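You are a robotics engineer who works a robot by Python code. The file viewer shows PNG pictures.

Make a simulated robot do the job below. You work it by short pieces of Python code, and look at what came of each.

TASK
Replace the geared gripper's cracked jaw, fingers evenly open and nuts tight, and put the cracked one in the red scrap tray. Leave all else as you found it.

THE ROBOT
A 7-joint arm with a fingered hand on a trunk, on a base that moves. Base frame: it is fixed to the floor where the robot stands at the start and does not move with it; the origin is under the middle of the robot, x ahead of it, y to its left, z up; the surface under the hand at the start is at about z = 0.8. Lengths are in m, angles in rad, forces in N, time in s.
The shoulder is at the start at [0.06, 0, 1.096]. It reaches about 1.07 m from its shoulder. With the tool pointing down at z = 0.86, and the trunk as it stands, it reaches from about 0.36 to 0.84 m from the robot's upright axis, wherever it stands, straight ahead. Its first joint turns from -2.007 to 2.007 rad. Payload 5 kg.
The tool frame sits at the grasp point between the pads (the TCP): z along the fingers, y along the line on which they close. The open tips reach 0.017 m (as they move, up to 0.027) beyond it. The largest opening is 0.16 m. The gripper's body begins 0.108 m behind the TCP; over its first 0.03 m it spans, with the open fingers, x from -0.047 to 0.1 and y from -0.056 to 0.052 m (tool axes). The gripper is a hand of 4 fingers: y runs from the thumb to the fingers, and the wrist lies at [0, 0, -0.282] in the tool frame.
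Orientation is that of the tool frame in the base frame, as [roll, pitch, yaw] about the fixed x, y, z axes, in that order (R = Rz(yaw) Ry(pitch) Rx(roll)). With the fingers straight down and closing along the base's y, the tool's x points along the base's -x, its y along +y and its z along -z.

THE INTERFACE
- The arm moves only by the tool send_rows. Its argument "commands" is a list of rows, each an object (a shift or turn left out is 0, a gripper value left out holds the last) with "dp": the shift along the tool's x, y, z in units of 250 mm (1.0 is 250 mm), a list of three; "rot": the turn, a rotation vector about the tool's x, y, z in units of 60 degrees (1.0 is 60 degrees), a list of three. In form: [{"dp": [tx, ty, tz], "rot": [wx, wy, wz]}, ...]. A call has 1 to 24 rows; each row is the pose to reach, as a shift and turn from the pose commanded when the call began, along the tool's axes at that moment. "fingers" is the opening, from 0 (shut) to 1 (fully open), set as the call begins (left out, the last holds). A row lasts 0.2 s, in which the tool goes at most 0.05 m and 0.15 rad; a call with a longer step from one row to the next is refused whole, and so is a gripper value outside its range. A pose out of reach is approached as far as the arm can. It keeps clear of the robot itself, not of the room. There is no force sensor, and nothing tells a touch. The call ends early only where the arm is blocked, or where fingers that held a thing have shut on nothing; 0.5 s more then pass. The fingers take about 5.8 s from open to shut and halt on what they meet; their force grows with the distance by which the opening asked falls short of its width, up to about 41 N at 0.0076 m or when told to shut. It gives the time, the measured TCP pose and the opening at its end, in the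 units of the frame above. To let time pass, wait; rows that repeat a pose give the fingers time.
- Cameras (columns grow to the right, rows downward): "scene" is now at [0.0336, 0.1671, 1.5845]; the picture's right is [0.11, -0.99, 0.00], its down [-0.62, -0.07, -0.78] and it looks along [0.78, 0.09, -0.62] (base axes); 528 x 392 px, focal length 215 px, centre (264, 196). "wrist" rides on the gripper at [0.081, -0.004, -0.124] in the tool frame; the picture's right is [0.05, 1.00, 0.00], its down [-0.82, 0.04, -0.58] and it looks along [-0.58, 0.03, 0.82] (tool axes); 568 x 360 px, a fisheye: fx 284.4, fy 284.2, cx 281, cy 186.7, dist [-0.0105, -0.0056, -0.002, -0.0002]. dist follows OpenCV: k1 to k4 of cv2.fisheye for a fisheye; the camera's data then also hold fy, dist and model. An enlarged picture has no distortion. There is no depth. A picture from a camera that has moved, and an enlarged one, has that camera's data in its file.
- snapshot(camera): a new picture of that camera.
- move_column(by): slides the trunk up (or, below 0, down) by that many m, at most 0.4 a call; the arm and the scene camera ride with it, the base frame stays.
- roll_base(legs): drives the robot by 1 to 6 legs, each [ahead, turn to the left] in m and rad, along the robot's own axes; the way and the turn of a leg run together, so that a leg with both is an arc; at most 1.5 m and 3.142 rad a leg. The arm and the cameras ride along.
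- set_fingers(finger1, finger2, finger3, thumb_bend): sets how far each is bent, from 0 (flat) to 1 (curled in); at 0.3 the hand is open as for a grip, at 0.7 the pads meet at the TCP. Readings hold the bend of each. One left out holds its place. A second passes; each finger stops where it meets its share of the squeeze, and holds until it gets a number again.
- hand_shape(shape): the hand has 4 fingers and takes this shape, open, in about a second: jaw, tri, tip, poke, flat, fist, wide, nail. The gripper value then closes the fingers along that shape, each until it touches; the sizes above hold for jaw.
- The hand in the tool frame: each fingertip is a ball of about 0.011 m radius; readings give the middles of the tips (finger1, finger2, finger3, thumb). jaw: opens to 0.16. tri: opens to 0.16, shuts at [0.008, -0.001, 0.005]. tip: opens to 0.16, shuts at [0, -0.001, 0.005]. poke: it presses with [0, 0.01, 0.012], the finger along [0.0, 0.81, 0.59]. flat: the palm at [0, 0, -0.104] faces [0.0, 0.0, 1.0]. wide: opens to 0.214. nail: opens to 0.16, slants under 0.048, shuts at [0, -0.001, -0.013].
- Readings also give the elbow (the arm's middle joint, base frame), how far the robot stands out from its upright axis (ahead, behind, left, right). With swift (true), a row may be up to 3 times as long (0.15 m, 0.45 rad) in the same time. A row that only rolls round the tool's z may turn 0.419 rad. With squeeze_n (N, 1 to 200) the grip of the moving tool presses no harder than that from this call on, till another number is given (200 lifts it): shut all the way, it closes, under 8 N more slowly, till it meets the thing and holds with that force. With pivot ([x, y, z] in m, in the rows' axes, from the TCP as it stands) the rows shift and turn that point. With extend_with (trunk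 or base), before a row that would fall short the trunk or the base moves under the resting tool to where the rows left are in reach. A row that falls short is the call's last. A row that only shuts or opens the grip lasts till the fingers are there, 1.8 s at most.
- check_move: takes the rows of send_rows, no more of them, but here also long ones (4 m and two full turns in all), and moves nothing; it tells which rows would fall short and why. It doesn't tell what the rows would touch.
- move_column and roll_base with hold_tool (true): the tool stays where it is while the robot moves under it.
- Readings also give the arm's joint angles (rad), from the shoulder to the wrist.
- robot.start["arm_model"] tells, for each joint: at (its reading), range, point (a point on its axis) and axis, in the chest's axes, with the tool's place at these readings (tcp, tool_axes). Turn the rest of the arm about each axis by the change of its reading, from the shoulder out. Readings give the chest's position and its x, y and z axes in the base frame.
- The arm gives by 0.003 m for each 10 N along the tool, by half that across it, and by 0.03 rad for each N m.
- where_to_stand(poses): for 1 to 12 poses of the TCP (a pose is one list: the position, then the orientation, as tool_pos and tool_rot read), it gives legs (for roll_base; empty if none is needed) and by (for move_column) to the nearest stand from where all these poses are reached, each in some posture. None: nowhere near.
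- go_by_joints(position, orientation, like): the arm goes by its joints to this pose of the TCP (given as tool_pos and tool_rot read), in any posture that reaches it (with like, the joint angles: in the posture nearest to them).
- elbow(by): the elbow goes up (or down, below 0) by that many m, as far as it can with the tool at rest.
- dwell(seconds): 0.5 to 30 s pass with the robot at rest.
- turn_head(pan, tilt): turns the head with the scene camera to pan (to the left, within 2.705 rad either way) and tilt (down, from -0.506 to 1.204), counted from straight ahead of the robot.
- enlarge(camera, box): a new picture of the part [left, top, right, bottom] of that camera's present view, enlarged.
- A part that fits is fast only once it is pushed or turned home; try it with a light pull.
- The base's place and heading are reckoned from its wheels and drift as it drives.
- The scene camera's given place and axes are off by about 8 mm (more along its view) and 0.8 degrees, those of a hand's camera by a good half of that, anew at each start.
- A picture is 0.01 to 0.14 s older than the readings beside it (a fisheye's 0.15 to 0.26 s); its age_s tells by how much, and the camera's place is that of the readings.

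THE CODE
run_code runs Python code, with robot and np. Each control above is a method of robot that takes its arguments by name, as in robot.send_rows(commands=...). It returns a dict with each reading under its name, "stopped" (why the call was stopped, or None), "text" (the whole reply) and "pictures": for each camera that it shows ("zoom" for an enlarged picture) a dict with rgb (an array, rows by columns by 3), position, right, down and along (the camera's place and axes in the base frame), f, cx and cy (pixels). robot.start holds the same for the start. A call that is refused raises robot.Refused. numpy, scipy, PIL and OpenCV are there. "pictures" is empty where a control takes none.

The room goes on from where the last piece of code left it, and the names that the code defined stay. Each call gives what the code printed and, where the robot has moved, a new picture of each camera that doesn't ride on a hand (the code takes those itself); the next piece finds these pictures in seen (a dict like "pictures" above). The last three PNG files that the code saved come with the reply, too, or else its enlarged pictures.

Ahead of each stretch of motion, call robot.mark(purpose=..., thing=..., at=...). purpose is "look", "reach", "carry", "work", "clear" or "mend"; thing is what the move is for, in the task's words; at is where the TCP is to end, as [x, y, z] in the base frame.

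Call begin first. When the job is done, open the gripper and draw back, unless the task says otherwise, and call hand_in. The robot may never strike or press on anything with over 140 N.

Request:
begin()

```text
The code runs in /workdir/runs/start0.
time: 0.0
tool_pos: [0.4698, 0.1448, 1.0606]
tool_rot: [3.141, -0.001, -3.141]
finger_gap: 0.1597
shape: jaw
bend: [0.3, 0.3, 0.3, 0.3]
fingertips: [[0.0302, 0.0898, 0.0062], [0.0005, 0.09, 0.0072], [-0.0304, 0.0901, 0.0074], [-0.0005, -0.092, 0.0036]]
joint angles: [-0.052, 0.065, 0.295, 1.962, -0.391, 1.318, -1.583]
elbow: [0.1227, 0.0158, 1.4775]
trunk travel left (down, up): [-0.705, 0.285]
robot x, y, heading: [-0.001, 0.0, 0.002]
stands out: [0.524, 0.302, 0.345, 0.345]
chest position: [0.0008, 0.0002, 1.0955]
chest axes: [[1.0, 0.0, 0.0], [0.0, 1.0, -0.0001], [0.0, 0.0001, 1.0]]
head pan, tilt: [0.112, 0.672]
at 0 s; pictures: scene
```

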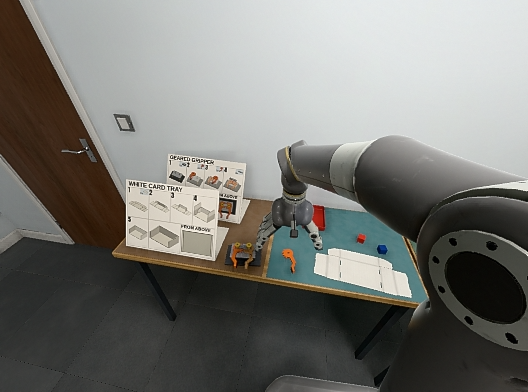

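```python
from PIL import Image
import cv2, json
print(robot.start.keys())
print(robot.start['arm_model'])
def save(p,name,scale=1):
    im=Image.fromarray(np.asarray(p['rgb']).astype(np.uint8))
    if scale!=1: im=im.resize((int(im.width*scale),int(im.height*scale)),Image.LANCZOS)
    im.save(name)
def zoom(cam,box,name,scale=1):
    r=robot.enlarge(camera=cam,box=box)
    p=r['pictures']['zoom']; save(p,name,scale); return p
z1=zoom('scene',[160,145,260,230],'a.png')
z2=zoom('scene',[215,225,305,285],'b.png')
print(z1['rgb'].shape,{k:v for k,v in z1.items() if k!='rgb'})
w=robot.snapshot(camera='wrist')['pictures']['wrist']; save(w,'c.png',1.5)
print({k:v for k,v in w.items() if k!='rgb'})
```

```text
dict_keys(['stopped', 'text', 'time', 'tool_pos', 'tool_rot', 'finger_gap', 'shape', 'bend', 'fingertips', 'joint angles', 'elbow', 'trunk travel left (down, up)', 'robot x, y, heading', 'stands out', 'chest position', 'chest axes', 'head pan, tilt', 'pictures', 'arm_model'])
{'at': [-0.05306, 0.0651, 0.29514, 1.96245, -0.39026, 1.31703, -1.58319], 'range': [[-1.95477, 1.95477], [-0.31416, 2.70526], [-2.56563, 2.56563], [0.03491, 2.56563], [-2.86234, 2.86234], [-2.86234, 2.86234], [-3.00197, 3.00197]], 'point': [[0.06, -0.0001, -0.0999], [0.06, -0.0001, 0.0001], [0.0675, 0.0003, 0.1159], [0.1221, 0.0147, 0.3837], [0.2446, 0.0595, 0.3641], [0.4698, 0.1434, 0.2469], [0.4698, 0.1434, 0.1769]], 'axis': [[0.0, 0.0001, -1.0], [-0.0531, 0.9986, 0.0001], [0.0649, 0.0034, 0.9979], [-0.3406, 0.94, 0.019], [0.8422, 0.314, -0.4383], [0.0108, 0.8659, -0.5001], [0.0001, 0.0001, -1.0]], 'slides': [False, False, False, False, False, False, False], 'tcp': [0.4698, 0.1434, -0.0348], 'tool_axes': [[-1.0, 0.0, -0.0001], [0.0, 1.0, 0.0001], [0.0001, 0.0001, -1.0]]}
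(392, 528, 3) {'position': array([0.0336, 0.1671, 1.5845]), 'right': array([ 1.109e-01, -9.938e-01,  1.000e-04]), 'down': array([-0.6188, -0.0692, -0.7825]), 'along': array([ 0.7777,  0.0868, -0.6226]), 'f': 993.3, 'cx': 513.0, 'cy': 235.2, 'age_s': 0.102}
{'position': array([0.3878, 0.1396, 1.1852]), 'right': array([-5.010e-02,  9.988e-01, -6.000e-04]), 'down': array([0.8154, 0.0413, 0.5775]), 'along': array([ 0.5768,  0.0285, -0.8164]), 'f': 284.4, 'cx': 281.0, 'cy': 186.7, 'fy': 284.2, 'dist': array([-0.0105, -0.0056, -0.002 , -0.0002]), 'model': 'fisheye', 'age_s': 0.227}
at 0 s; pictures: a.png, b.png, c.png
```

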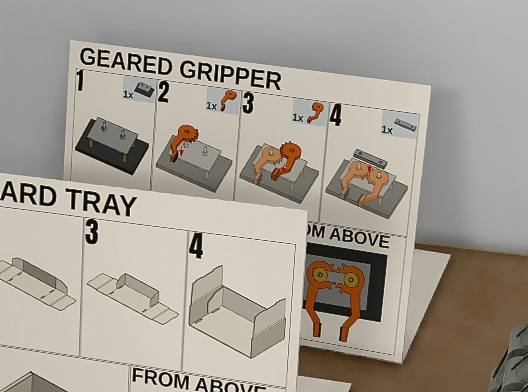

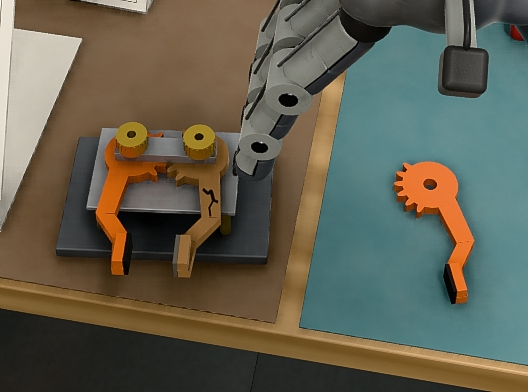

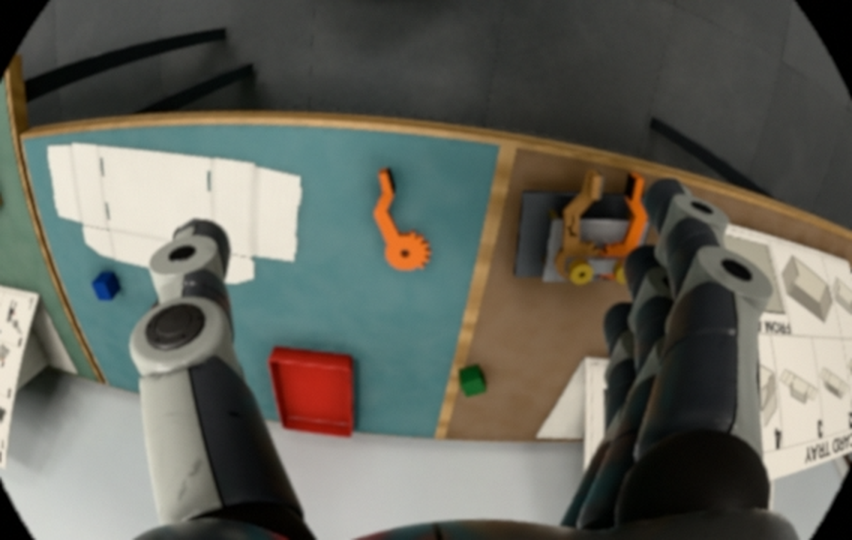

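```python
z1=zoom('scene',[165,152,210,190],'a.png',2)
z2=zoom('scene',[202,158,250,194],'b.png',2)
z3=zoom('scene',[205,190,250,226],'c.png',2)
```

```text
at 0 s; pictures: a.png, b.png, c.png
```

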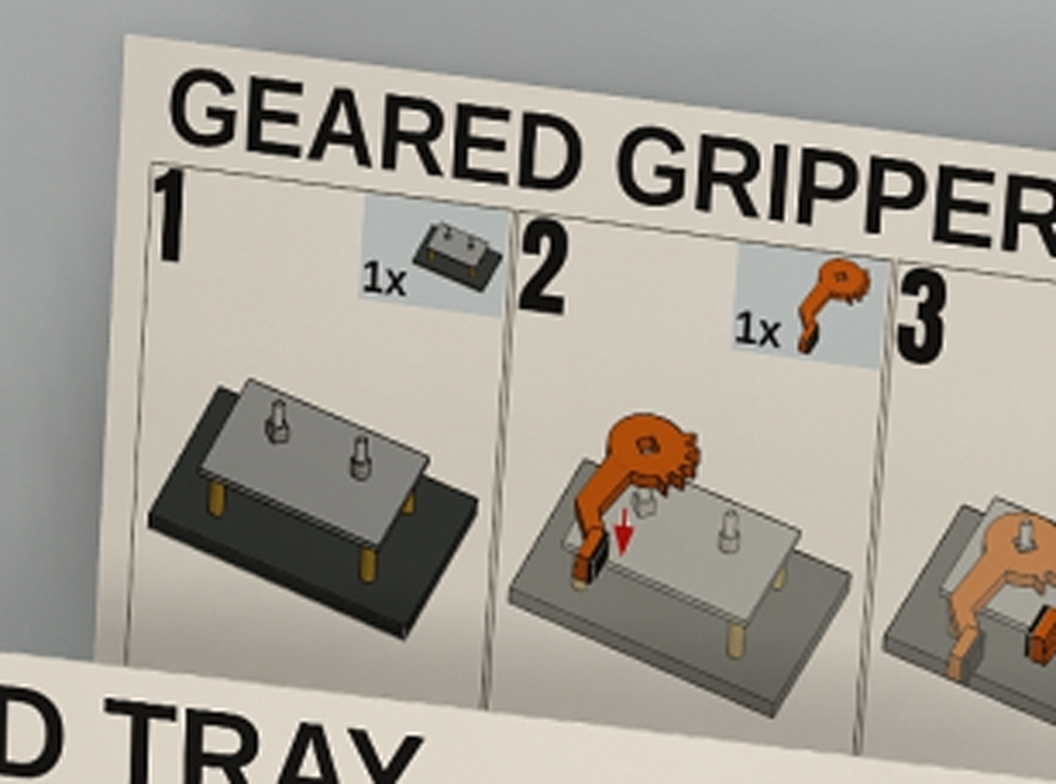

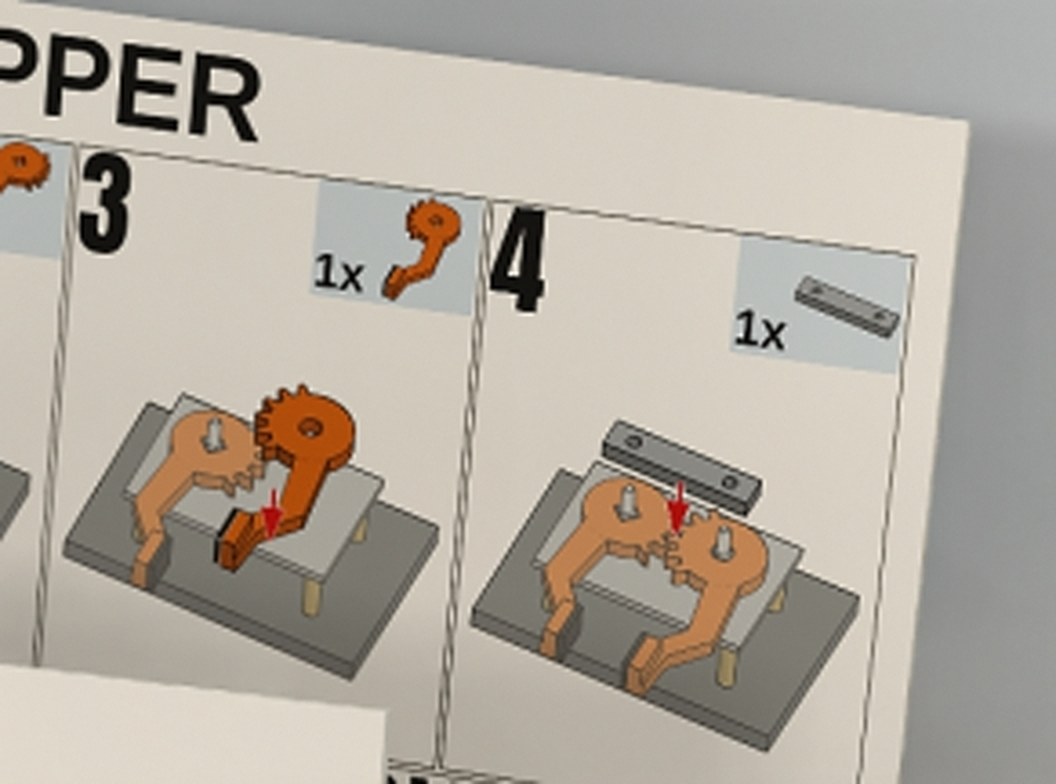

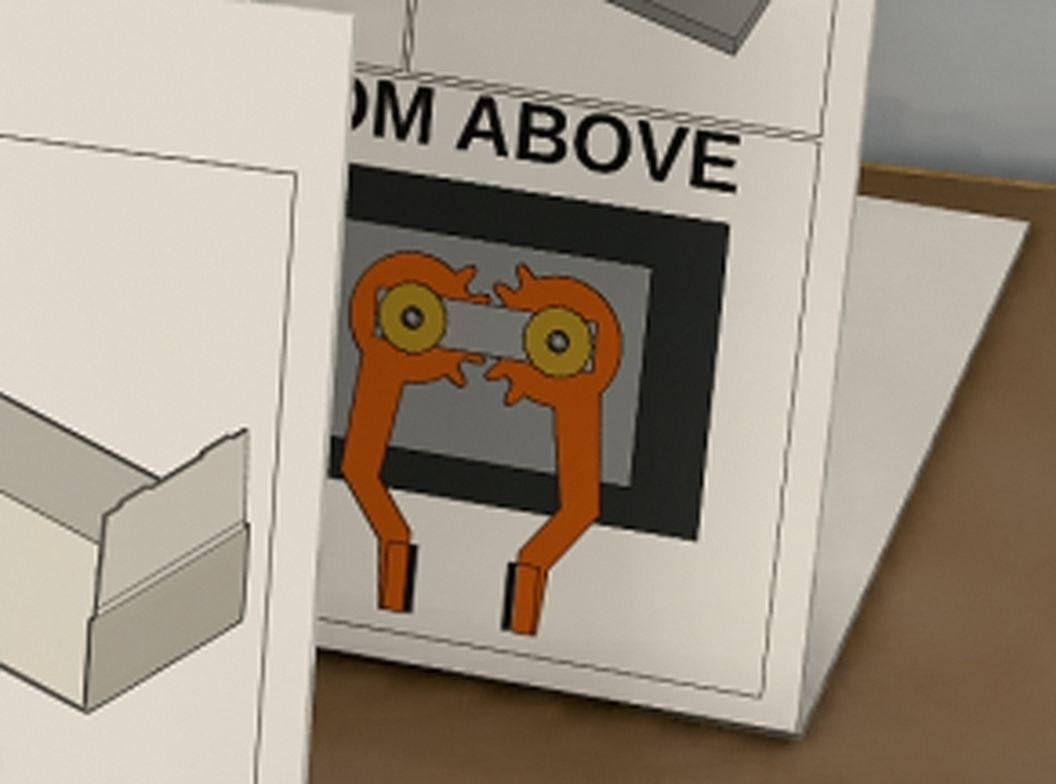

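```python
g0=zoom('scene',[224,238,266,270],'a.png',2)
s0=zoom('scene',[272,245,310,277],'b.png',2)
gw0=zoom('wrist',[335,105,445,205],'c.png',2)
for p in (g0,s0,gw0): print({k:v for k,v in p.items() if k!='rgb'},p['rgb'].shape)
```

```text
{'position': array([0.0336, 0.1671, 1.5845]), 'right': array([ 1.109e-01, -9.938e-01,  1.000e-04]), 'down': array([-0.6188, -0.0692, -0.7825]), 'along': array([ 0.7777,  0.0868, -0.6226]), 'f': 2638.4, 'cx': 496.8, 'cy': -514.5, 'age_s': 0.102} (392, 528, 3)
{'position': array([0.0336, 0.1671, 1.5845]), 'right': array([ 1.109e-01, -9.938e-01,  1.000e-04]), 'down': array([-0.6188, -0.0692, -0.7825]), 'along': array([ 0.7777,  0.0868, -0.6226]), 'f': 2638.4, 'cx': -66.8, 'cy': -600.2, 'age_s': 0.102} (392, 528, 3)
{'position': array([0.3878, 0.1396, 1.1852]), 'right': array([-5.010e-02,  9.988e-01, -6.000e-04]), 'down': array([0.8154, 0.0413, 0.5775]), 'along': array([ 0.5768,  0.0285, -0.8164]), 'f': 1171.5, 'cx': -225.7, 'cy': 438.7, 'age_s': 0.227} (568, 568, 3)
at 0 s; pictures: a.png, b.png, c.png
```

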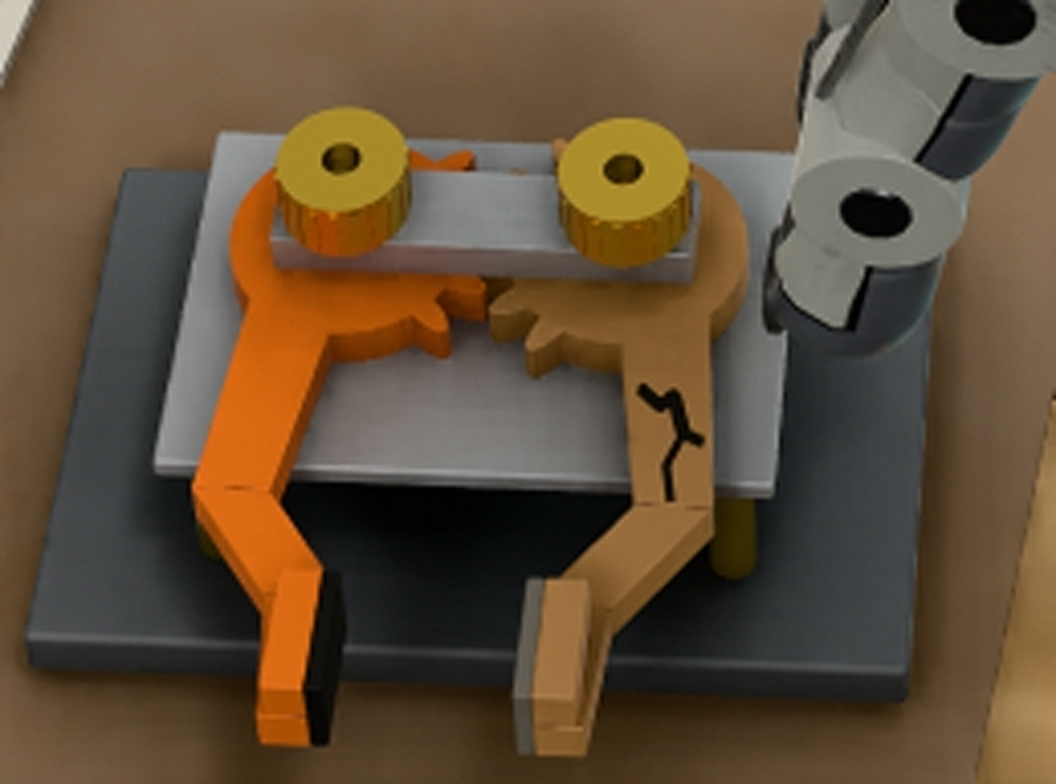

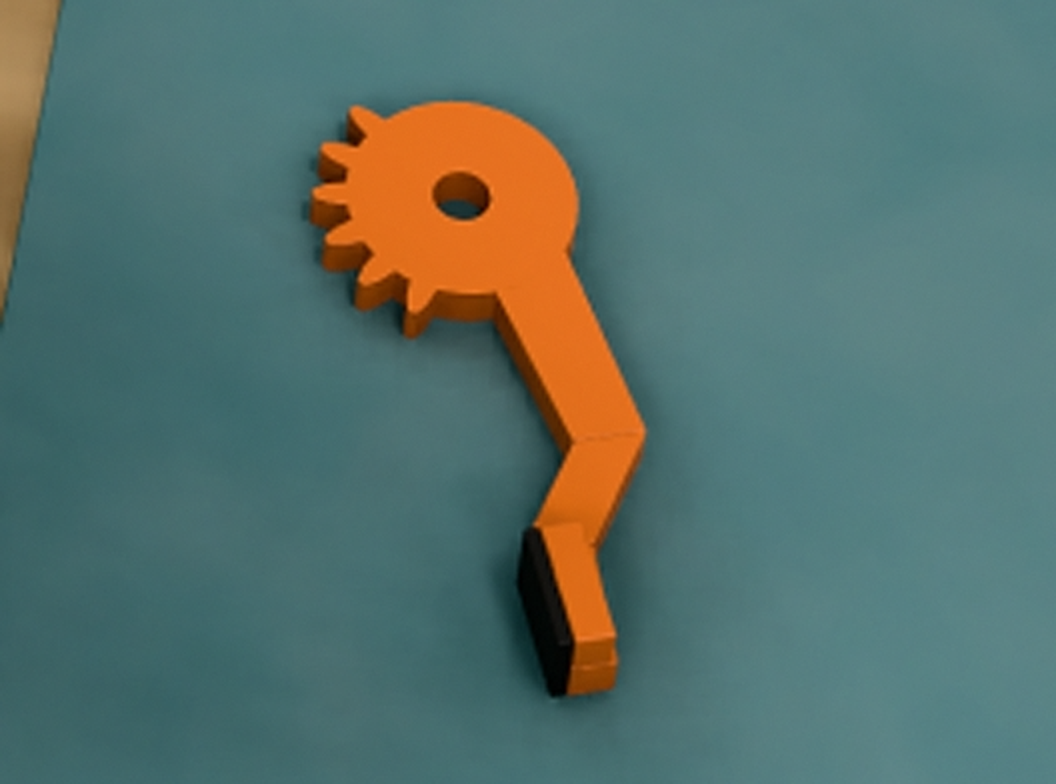

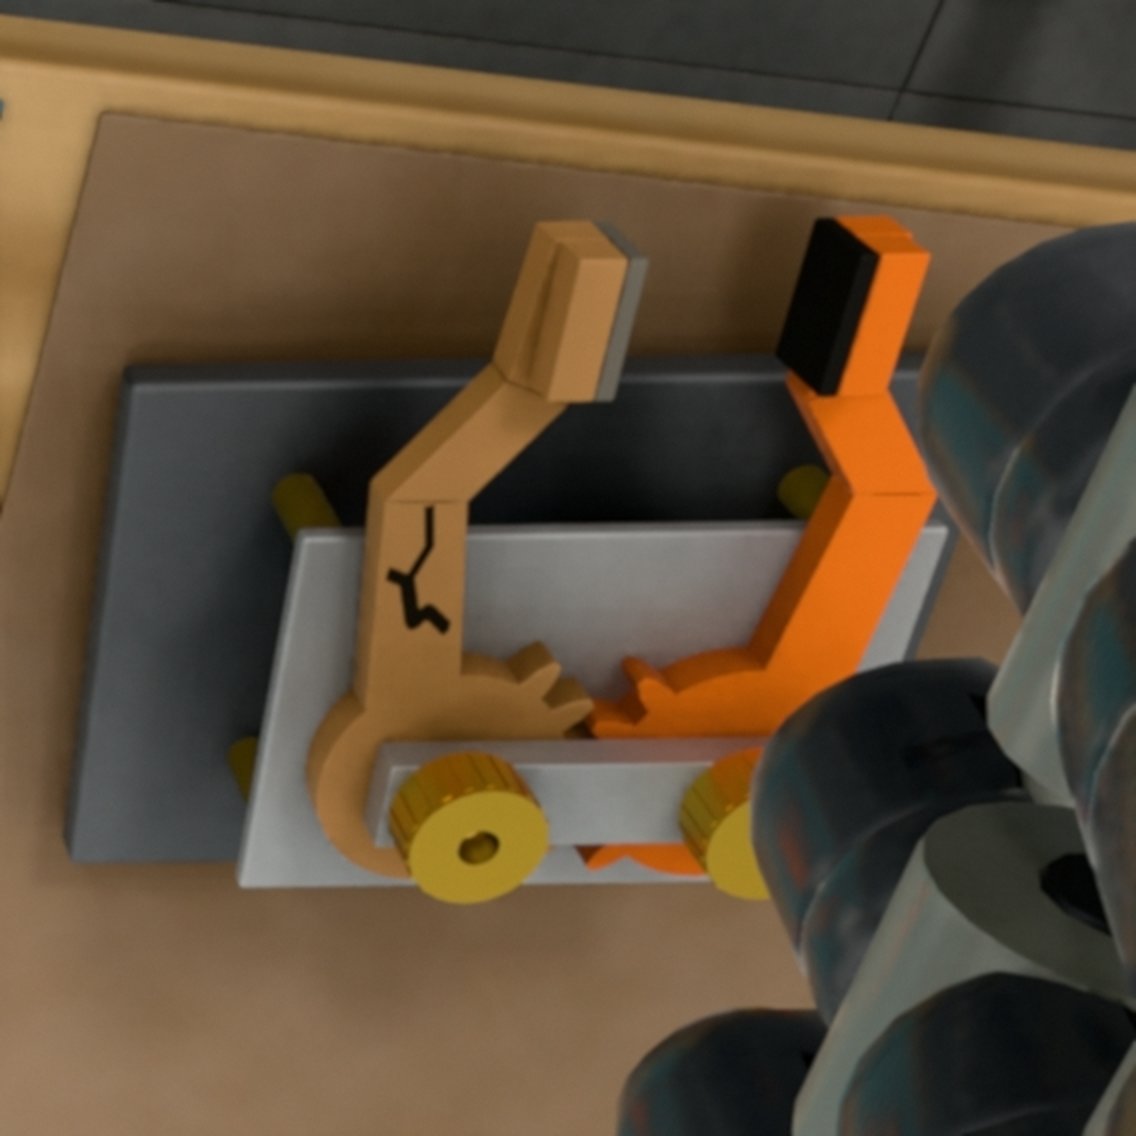

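```python
from scipy.spatial.transform import Rotation as Rot
from scipy.optimize import least_squares
np.set_printoptions(precision=4,suppress=True,linewidth=160)
def camR(p):
    M=np.array([p['right'],p['down'],p['along']]).T
    U,_,Vt=np.linalg.svd(M); return U@Vt
def ray(p,u,v,s=1):
    u=u/s; v=v/s
    d=camR(p)@np.array([(u-p['cx'])/p['f'],(v-p['cy'])/p['f'],1.]); return np.array(p['position']),d/np.linalg.norm(d)
def onz(p,u,v,z,s=1):
    o,d=ray(p,u,v,s); return o+d*(z-o[2])/d[2]
def tri(rays):
    A=np.zeros((3,3));b=np.zeros(3)
    for o,d in rays:
        M=np.eye(3)-np.outer(d,d);A+=M;b+=M@o
    x=np.linalg.solve(A,b)
    return x,[np.linalg.norm(np.cross(x-o,d)) for o,d in rays]
F={'nutR':((623,169),(478,847)),'plateFR':((774,484),(300,541)),'plateFL':((155,463),(948,534)),'baseFR':((908,668),(128,381)),
'crack':((684,435),(408,579)),'elbowRin':((636,505),(467,501)),'elbowLout':((195,487),(936,493)),'elbowLin':((275,489),(853,494)),'tipLtop':((259,688),(929,254)),'tipRtop':((580,700),(581,259))}
for k,(a,b) in F.items():
    print(k,*tri([ray(g0,*a,2),ray(gw0,*b,2)]))
sw0=zoom('wrist',[225,105,310,190],'a.png',2)
tw0=zoom('wrist',[165,215,255,305],'b.png',1.5)
cw0=zoom('wrist',[380,140,568,340],'c.png',2)
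print({k:v for k,v in sw0.items() if k!='rgb'})
```

```text
nutR [0.5804 0.2896 0.8917] [np.float64(0.0016406257857413625), np.float64(0.0016406257857411225)]
plateFR [0.5454 0.2613 0.8607] [np.float64(0.0026967714019731207), np.float64(0.0026967714019730227)]
plateFL [0.5404 0.3624 0.8578] [np.float64(0.0026263098684489957), np.float64(0.0026263098684490265)]
baseFR [0.5347 0.2388 0.8284] [np.float64(0.0026055097642328335), np.float64(0.002605509764232629)]
crack [0.5462 0.2756 0.8703] [np.float64(0.002513398390079739), np.float64(0.002513398390079609)]
elbowRin [0.5338 0.2816 0.8682] [np.float64(0.0027262406605274314), np.float64(0.0027262406605274934)]
elbowLout [0.5304 0.3525 0.8661] [np.float64(0.002195882951712109), np.float64(0.0021958829517120812)]
elbowLin [0.5306 0.3394 0.8674] [np.float64(0.0022251658773107734), np.float64(0.0022251658773108232)]
tipLtop [0.4925 0.3336 0.871 ] [np.float64(0.002642420450937765), np.float64(0.0026424204509377155)]
tipRtop [0.4943 0.284  0.8739] [np.float64(0.0031381483539294937), np.float64(0.003138148353929462)]
{'position': array([0.3878, 0.1396, 1.1852]), 'right': array([-0.0501,  0.9988, -0.0006]), 'down': array([0.8154, 0.0413, 0.5775]), 'along': array([ 0.5768,  0.0285, -0.8164]), 'f': 1821.2, 'cx': 375.1, 'cy': 546.6, 'age_s': 0.227}
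at 0 s; pictures: a.png, b.png, c.png
```

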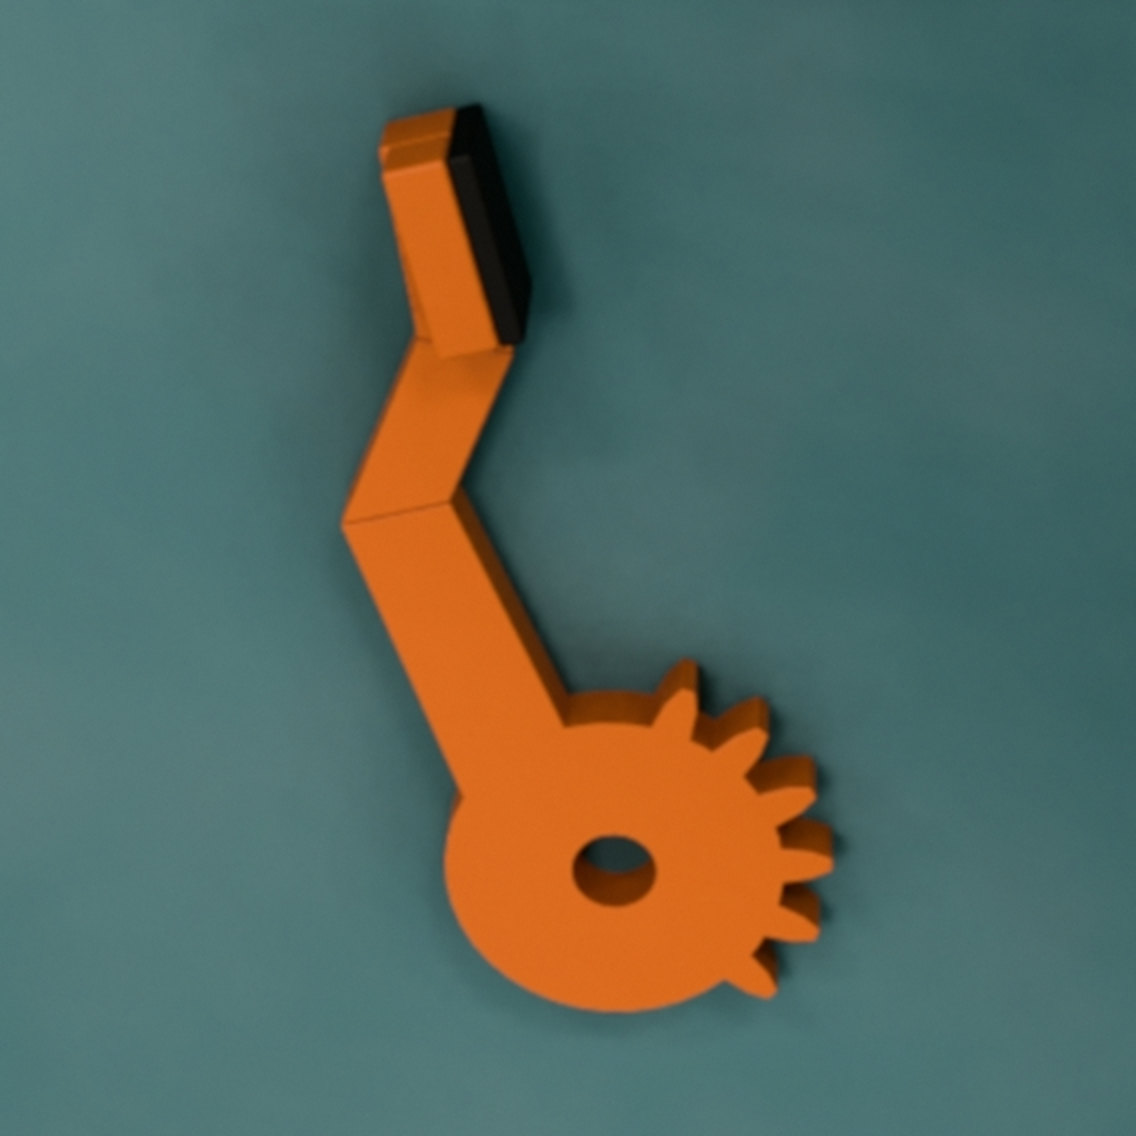

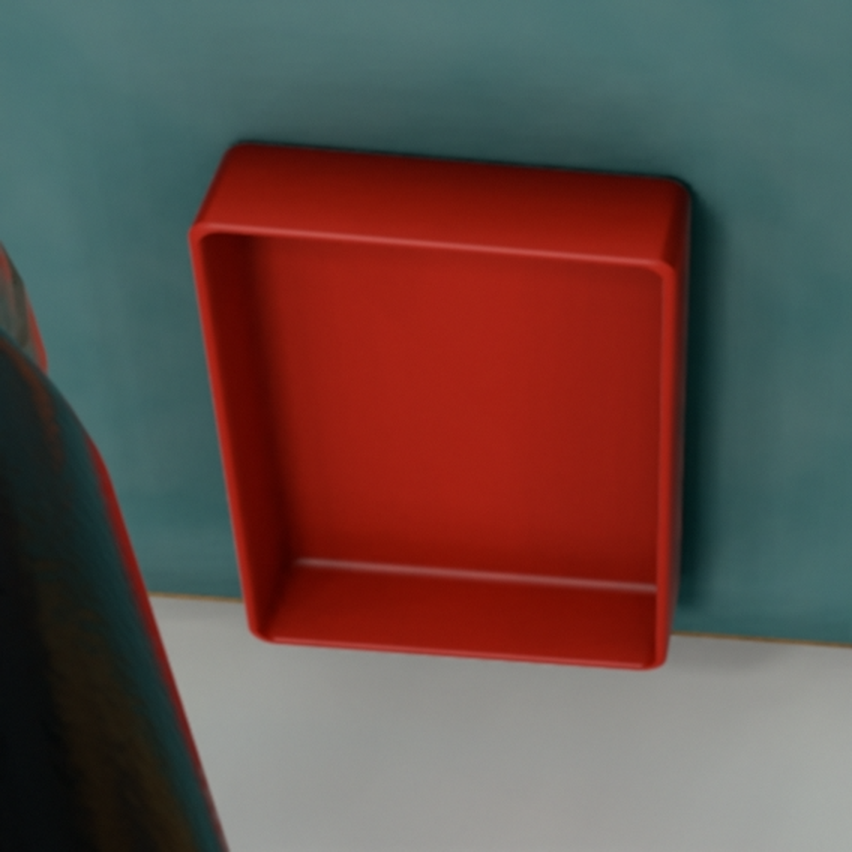

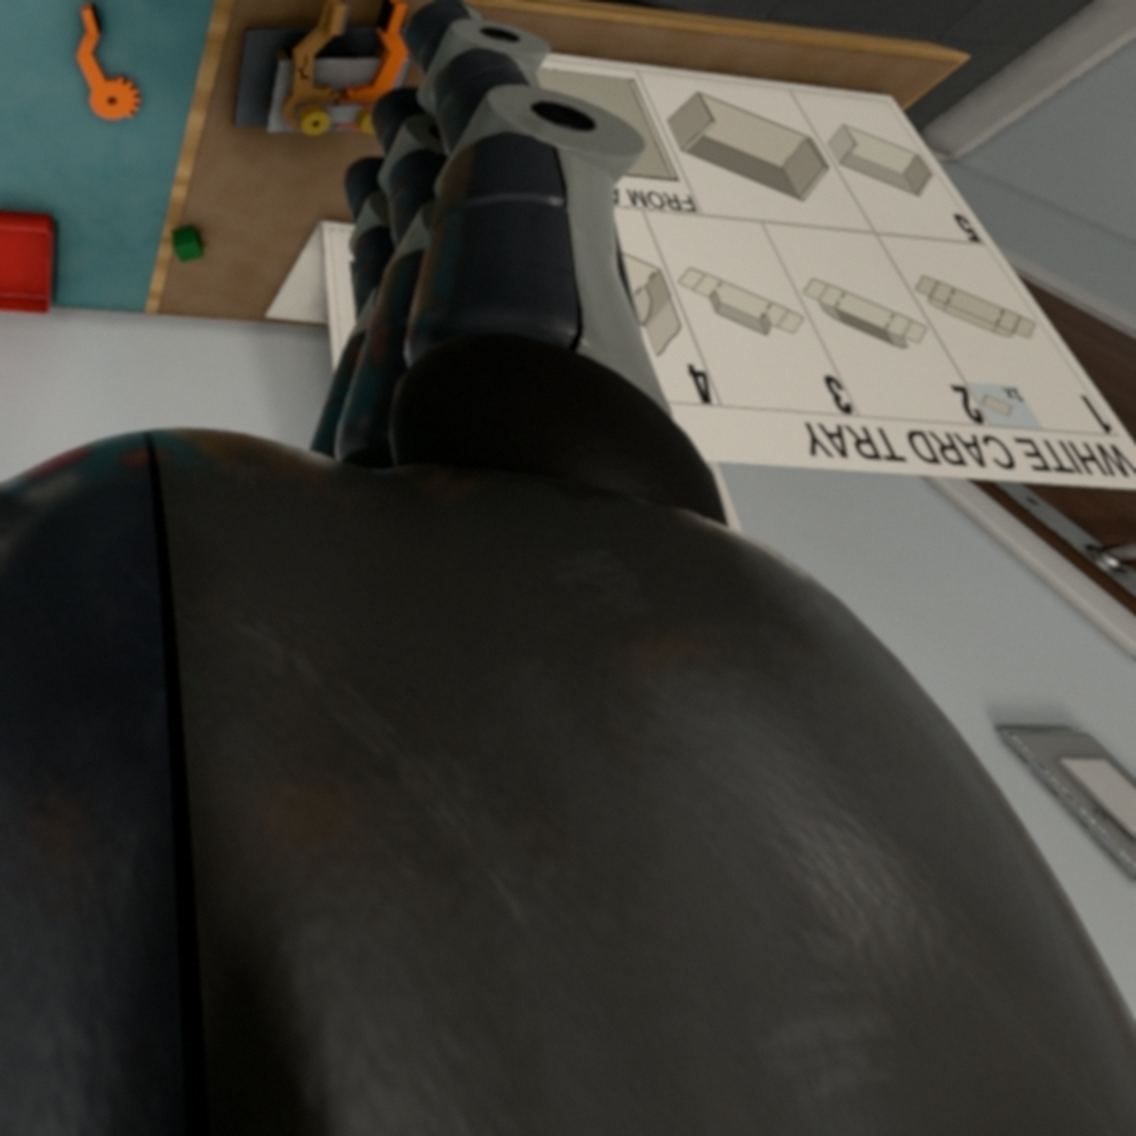

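```python
sc=robot.start['pictures']['scene']
c0=zoom('scene',[105,145,285,279],'a.png',2)
c1=zoom('scene',[250,180,430,314],'b.png',2)
for k,(a,b) in {'hole':((461,195),(614,870)),'elbowOut':((645,432),(342,524)),'elbowIn':((573,442),(451,500))}.items():
    print(k,*tri([ray(s0,*a,2),ray(sw0,*b,2)]), onz(s0,*a,0.808,2),onz(sw0,*b,0.808,2))
for k,(a,b) in F.items():
    z=tri([ray(g0,*a,2),ray(gw0,*b,2)])[0][2]-0.02
    print(k,onz(g0,*a,z,2),onz(gw0,*b,z,2))
```

```text
hole [0.6142 0.1308 0.818 ] [np.float64(0.004131742777625443), np.float64(0.0041317427776253425)] [0.6201 0.1264 0.808 ] [0.6219 0.1345 0.808 ]
elbowOut [0.5853 0.0966 0.7923] [np.float64(0.003982141544805027), np.float64(0.003982141544805073)] [0.5748 0.0941 0.808 ] [0.5771 0.1022 0.808 ]
elbowIn [0.5774 0.1098 0.7995] [np.float64(0.004221810861687369), np.float64(0.004221810861687393)] [0.5714 0.1063 0.808 ] [0.5735 0.1146 0.808 ]
nutR [0.5942 0.2925 0.8717] [0.5956 0.3009 0.8717]
plateFR [0.5567 0.2622 0.8407] [0.5577 0.2709 0.8407]
plateFL [0.5513 0.3663 0.8378] [0.5525 0.3782 0.8378]
baseFR [0.5457 0.2387 0.8084] [0.545  0.2466 0.8084]
crack [0.5577 0.2772 0.8503] [0.5588 0.2861 0.8503]
elbowRin [0.5449 0.2832 0.8482] [0.5457 0.2928 0.8482]
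elbowLout [0.5417 0.3564 0.8461] [0.5416 0.3677 0.8461]
elbowLin [0.5419 0.3429 0.8474] [0.5418 0.3538 0.8474]
tipLtop [0.5026 0.3365 0.851 ] [0.5016 0.3483 0.851 ]
tipRtop [0.5042 0.2851 0.8539] [0.5039 0.2961 0.8539]
at 0 s; pictures: a.png, b.png
```

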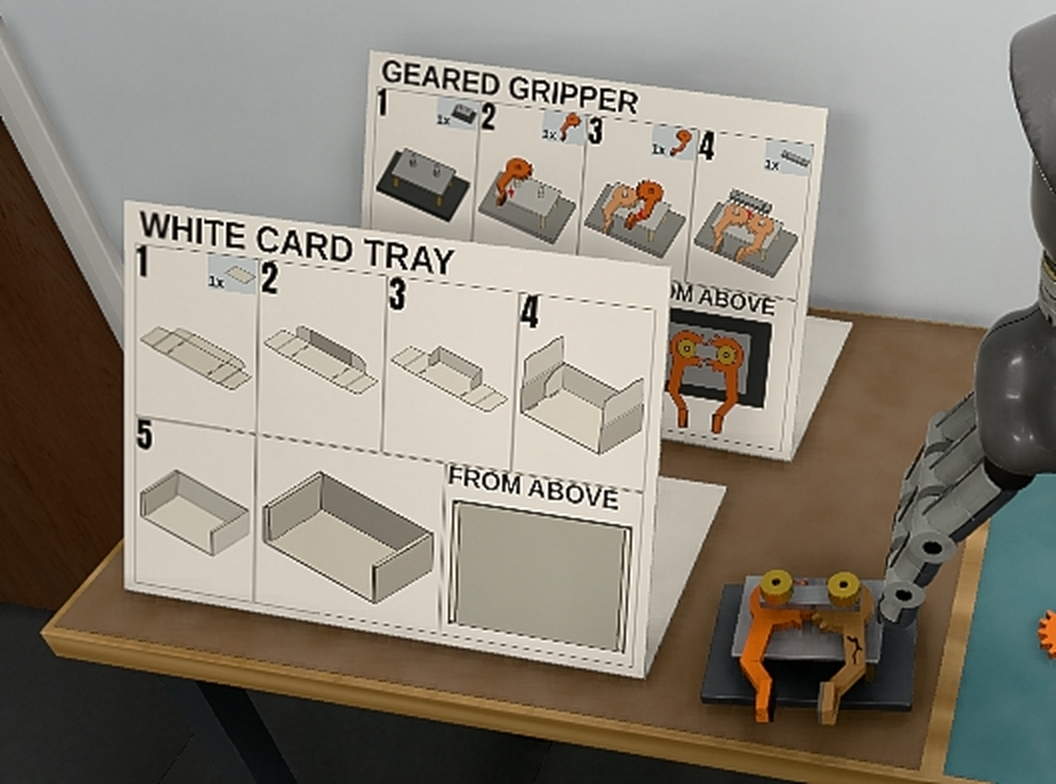

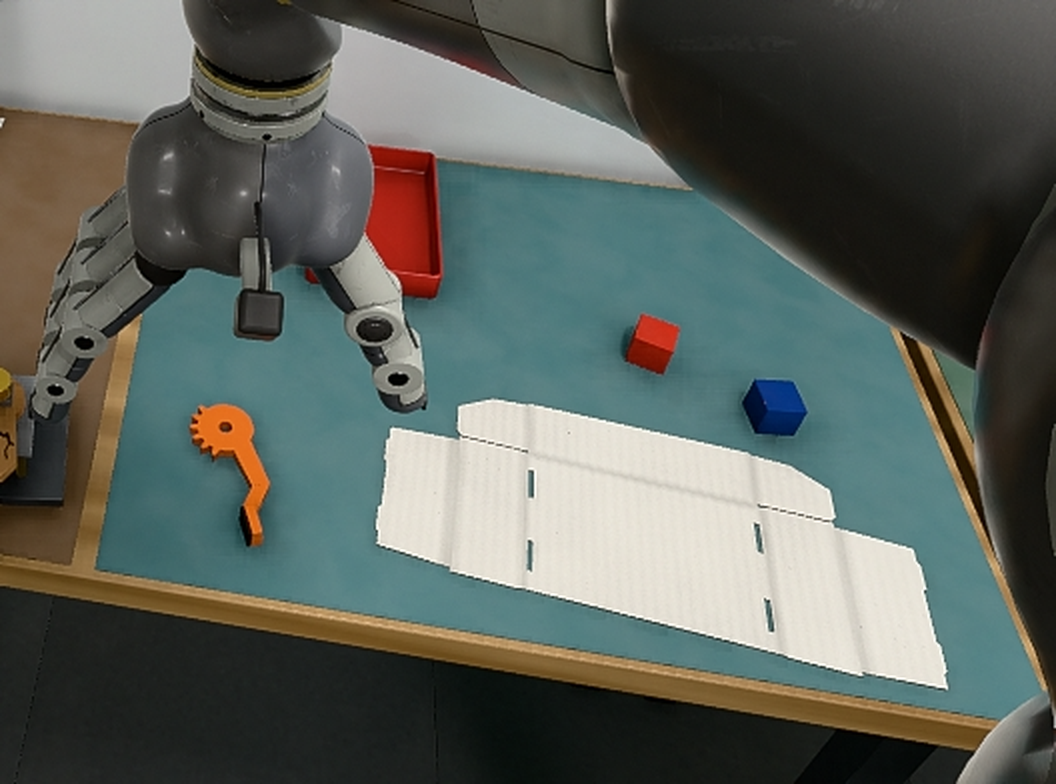

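```python
for k,a in {'card BR':(644,678),'card BL':(125,590),'card foot back':(726,486),'card2 BR':(792,461),'card2 foot':(851,322)}.items(): print(k,onz(c0,*a,0.8,2))
for z in (0.98,1.0,1.02,1.04,1.06,1.08): print(z,onz(c0,671,267,z,2),onz(c0,124,200,z,2),onz(c0,828,108,z,2),onz(cw0,1136,490,z,2))
for k,a in {'tray fl':(235,142),'tray fr':(690,180)}.items(): print(k,onz(tw0,*a,0.8,1.5))
for z in (0.82,0.83,0.835,0.84):
    print(z,[onz(tw0,*a,z,1.5) for a in [(190,225),(678,262),(252,638),(665,668)]])
print(onz(c1,440,297,0.8,2),onz(c1,388,430,0.8,2),onz(c1,377,545,0.8,2),onz(c1,97,568,0.8,2))
```

```text
card BR [0.5509 0.4348 0.8   ]
card BL [0.5836 0.8572 0.8   ]
card foot back [0.742  0.4205 0.8   ]
card2 BR [0.7768 0.371  0.8   ]
card2 foot [0.9679 0.3507 0.8   ]
0.98 [0.8055 0.4619 0.98  ] [0.8462 0.952  0.98  ] [1.0667 0.3817 0.98  ] [0.9893 1.3487 0.98  ]
1.0 [0.7799 0.4522 1.    ] [0.8193 0.9261 1.    ] [1.0325 0.3746 1.    ] [0.9307 1.2309 1.    ]
1.02 [0.7544 0.4424 1.02  ] [0.7924 0.9001 1.02  ] [0.9983 0.3675 1.02  ] [0.8721 1.113  1.02  ]
1.04 [0.7289 0.4327 1.04  ] [0.7655 0.8741 1.04  ] [0.9642 0.3604 1.04  ] [0.8134 0.9952 1.04  ]
1.06 [0.7033 0.4229 1.06  ] [0.7386 0.8481 1.06  ] [0.93   0.3533 1.06  ] [0.7548 0.8773 1.06  ]
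1.08 [0.6778 0.4131 1.08  ] [0.7117 0.8222 1.08  ] [0.8958 0.3462 1.08  ] [0.6962 0.7595 1.08  ]
tray fl [ 0.7757 -0.0341  0.8   ]
tray fr [0.7828 0.0715 0.8   ]
0.82 [array([ 0.7825, -0.0395,  0.82  ]), array([0.7891, 0.0711, 0.82  ]), array([ 0.9408, -0.0496,  0.82  ]), array([0.9489, 0.0602, 0.82  ])]
0.83 [array([ 0.7717, -0.0346,  0.83  ]), array([0.7781, 0.0729, 0.83  ]), array([ 0.9257, -0.0444,  0.83  ]), array([0.9335, 0.0623, 0.83  ])]
0.835 [array([ 0.7663, -0.0321,  0.835 ]), array([0.7726, 0.0739, 0.835 ]), array([ 0.9181, -0.0419,  0.835 ]), array([0.9258, 0.0634, 0.835 ])]
0.84 [array([ 0.7609, -0.0297,  0.84  ]), array([0.7671, 0.0748, 0.84  ]), array([ 0.9106, -0.0393,  0.84  ]), array([0.9182, 0.0645, 0.84  ])]
[ 0.7765 -0.0483  0.8   ] [0.6368 0.0049 0.8   ] [0.5392 0.0198 0.8   ] [0.5006 0.2099 0.8   ]
at 0 s; pictures: none, as the robot has not moved
```

```python
def Rphi(phi,tilt=0.):
    a=np.radians(phi); R=np.array([[-np.sin(a),np.cos(a),0],[np.cos(a),np.sin(a),0],[0,0,-1.]]).T
    return R@Rot.from_rotvec([0,np.radians(tilt),0]).as_matrix()
cmd={'p':np.array([0.4698,0.1436,1.0608]),'R':Rphi(90)}
LOG=[]
def mkrows(poses):
    return [{'dp':(cmd['R'].T@(p-cmd['p'])/0.25).tolist(),'rot':(Rot.from_matrix(cmd['R'].T@R).as_rotvec()/(np.pi/3)).tolist()} for p,R in poses]
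def meas(r):
    return np.array(r['tool_pos']),Rot.from_euler('xyz',r['tool_rot']).as_matrix()
def phiof(R): return np.degrees(np.arctan2(R[1,1],R[0,1]))
def show(r):
    p,R=meas(r)
    print('t',r['time'],'pos',p,'cmd',cmd['p'],'phi %.1f'%phiof(R),'rerr',np.degrees(Rot.from_matrix(R@cmd['R'].T).as_rotvec()).round(2),'gap',r['finger_gap'],'stop',r['stopped'])
    print('   q',r['joint angles'],'tips',r['fingertips'][1],r['fingertips'][3],'bend',r['bend'])
def send(poses,quiet=False,**kw):
    global last
    while poses:
        ch,poses=poses[:24],poses[24:]
        r=robot.send_rows(commands=mkrows(ch),**kw); last=r
        cmd['p'],cmd['R']=np.array(ch[-1][0],float),ch[-1][1]
        LOG.append((cmd['p'].copy(),cmd['R'].copy(),{k:v for k,v in r.items() if k!='pictures'}))
        kw.pop('fingers',None)
        if r['stopped']: print('STOPPED',r['text']); break
    if not quiet: show(r)
    return r
def path(wps,step=0.035,astep=7.5):
    # wps: (x,y,z,phi[,tilt]); the first is the start
    W=[np.array(list(w)+[0]*(5-len(w)),float) for w in wps]; out=[]
    for a,b in zip(W[:-1],W[1:]):
        n=int(max(1,np.ceil(np.linalg.norm(b[:3]-a[:3])/step-1e-9),np.ceil(np.hypot(b[3]-a[3],b[4]-a[4])/astep-1e-9)))
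        for i in range(1,n+1):
            w=a+(b-a)*i/n; out.append((w[:3],Rphi(w[3],w[4])))
    return out
def fproj(p,X):
    v=camR(p).T@(np.asarray(X)-p['position'])
    if p.get('model')=='fisheye':
        r=np.hypot(v[0],v[1]); th=np.arctan2(r,v[2]); k=p['dist']; td=th*(1+k[0]*th**2+k[1]*th**4+k[2]*th**6+k[3]*th**8)
        return np.array([p['cx']+p['f']*td*v[0]/r,p['cy']+p['fy']*td*v[1]/r])
    return np.array([p['cx']+p['f']*v[0]/v[2],p['cy']+p['f']*v[1]/v[2]])
def look(cam,X,half,name,scale=2):
    p=robot.snapshot(camera=cam)['pictures'][cam]; u=fproj(p,X); h=half/np.linalg.norm(np.asarray(X)-p['position'])*p['f']
    H,Wd=p['rgb'].shape[:2]; hx=h*(528/392 if cam=='scene' else 1)
    box=[max(0,int(u[0]-hx)),max(0,int(u[1]-h)),min(Wd,int(u[0]+hx+1)),min(H,int(u[1]+h+1))]
    return zoom(cam,box,name,scale)
print(robot.check_move(commands=mkrows(path([(*cmd['p'],90),(0.56,0.27,0.98,30),(0.595,0.297,0.93,-90),(0.595,0.297,0.88,-185)],1,15)))['text'])
robot.mark(purpose='reach',thing='right nut',at=[0.595,0.297,0.88])
r=robot.hand_shape(shape='tip'); print(r['text'])
r=send(path([(*cmd['p'],90),(0.55,0.27,0.98,45)],0.025),fingers=0.25)
print(r['pictures'].keys())
```

```text
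would fall short: row 13, 14, 15, 16 (row 13: joint 7 at its end (1 is at the shoulder); short by 0.001 m and 0.803 rad; another posture of the arm reaches the last pose; with extend_with the robot looks for a place from which the rows are in reach)
fingertips at the last pose, as now bent (base frame): [[0.503, 0.275, 0.873], [0.505, 0.305, 0.873], [0.508, 0.335, 0.873], [0.687, 0.289, 0.876]]
time: 0.9
tool_pos: [0.4699, 0.1448, 1.0605]
tool_rot: [3.141, -0.001, -3.141]
finger_gap: 0.1597
shape: tip
bend: [0.06, 0.3, 0.06, 0.25]
fingertips: [[0.0308, 0.1181, -0.0081], [0.0005, 0.09, 0.0072], [-0.0291, 0.1182, -0.0091], [0.0002, -0.0936, 0.0046]]
joint angles: [-0.052, 0.065, 0.295, 1.962, -0.389, 1.318, -1.583]
elbow: [0.1227, 0.0158, 1.4775]
trunk travel left (down, up): [-0.705, 0.285]
robot x, y, heading: [-0.001, 0.0, 0.002]
stands out: [0.524, 0.302, 0.345, 0.345]
chest position: [0.0009, 0.0002, 1.0955]
chest axes: [[1.0, 0.0, 0.0], [0.0, 1.0, -0.0001], [0.0, 0.0001, 1.0]]
head pan, tilt: [0.112, 0.672]
t 2.8 pos [0.55   0.2686 0.979 ] cmd [0.55 0.27 0.98] phi 45.1 rerr [-0.23  0.06  0.1 ] gap 0.0602 stop None
   q [-0.316, 0.456, 0.241, 1.663, -0.463, 1.222, -0.524] tips [0.0002, 0.0328, 0.0063] [-0.0003, -0.0513, 0.0043] bend [0.01, 0.59, 0.01, 0.51]
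dict_keys([])
at 3 s; pictures: scene
```

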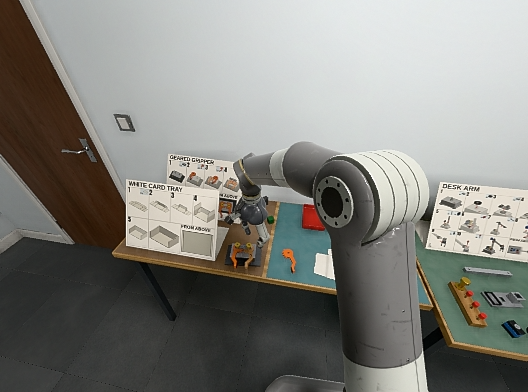

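```python
r=robot.snapshot(camera='wrist'); print(r['text']); w1=r['pictures']['wrist']; save(w1,'a.png',2)
gw1=look('wrist',[0.57,0.32,0.85],0.07,'b.png')
print({k:v for k,v in gw1.items() if k!='rgb'})
h1=look('scene',[0.58,0.32,0.95],0.16,'c.png')
```

```text
taken
{'position': array([0.4901, 0.3247, 1.1035]), 'right': array([0.6684, 0.7439, 0.0022]), 'down': array([ 0.6056, -0.5459,  0.579 ]), 'along': array([ 0.4319, -0.3857, -0.8153]), 'f': 794.2, 'cx': 84.0, 'cy': 651.1, 'age_s': 0.226}
at 3 s; pictures: a.png, b.png, c.png
```

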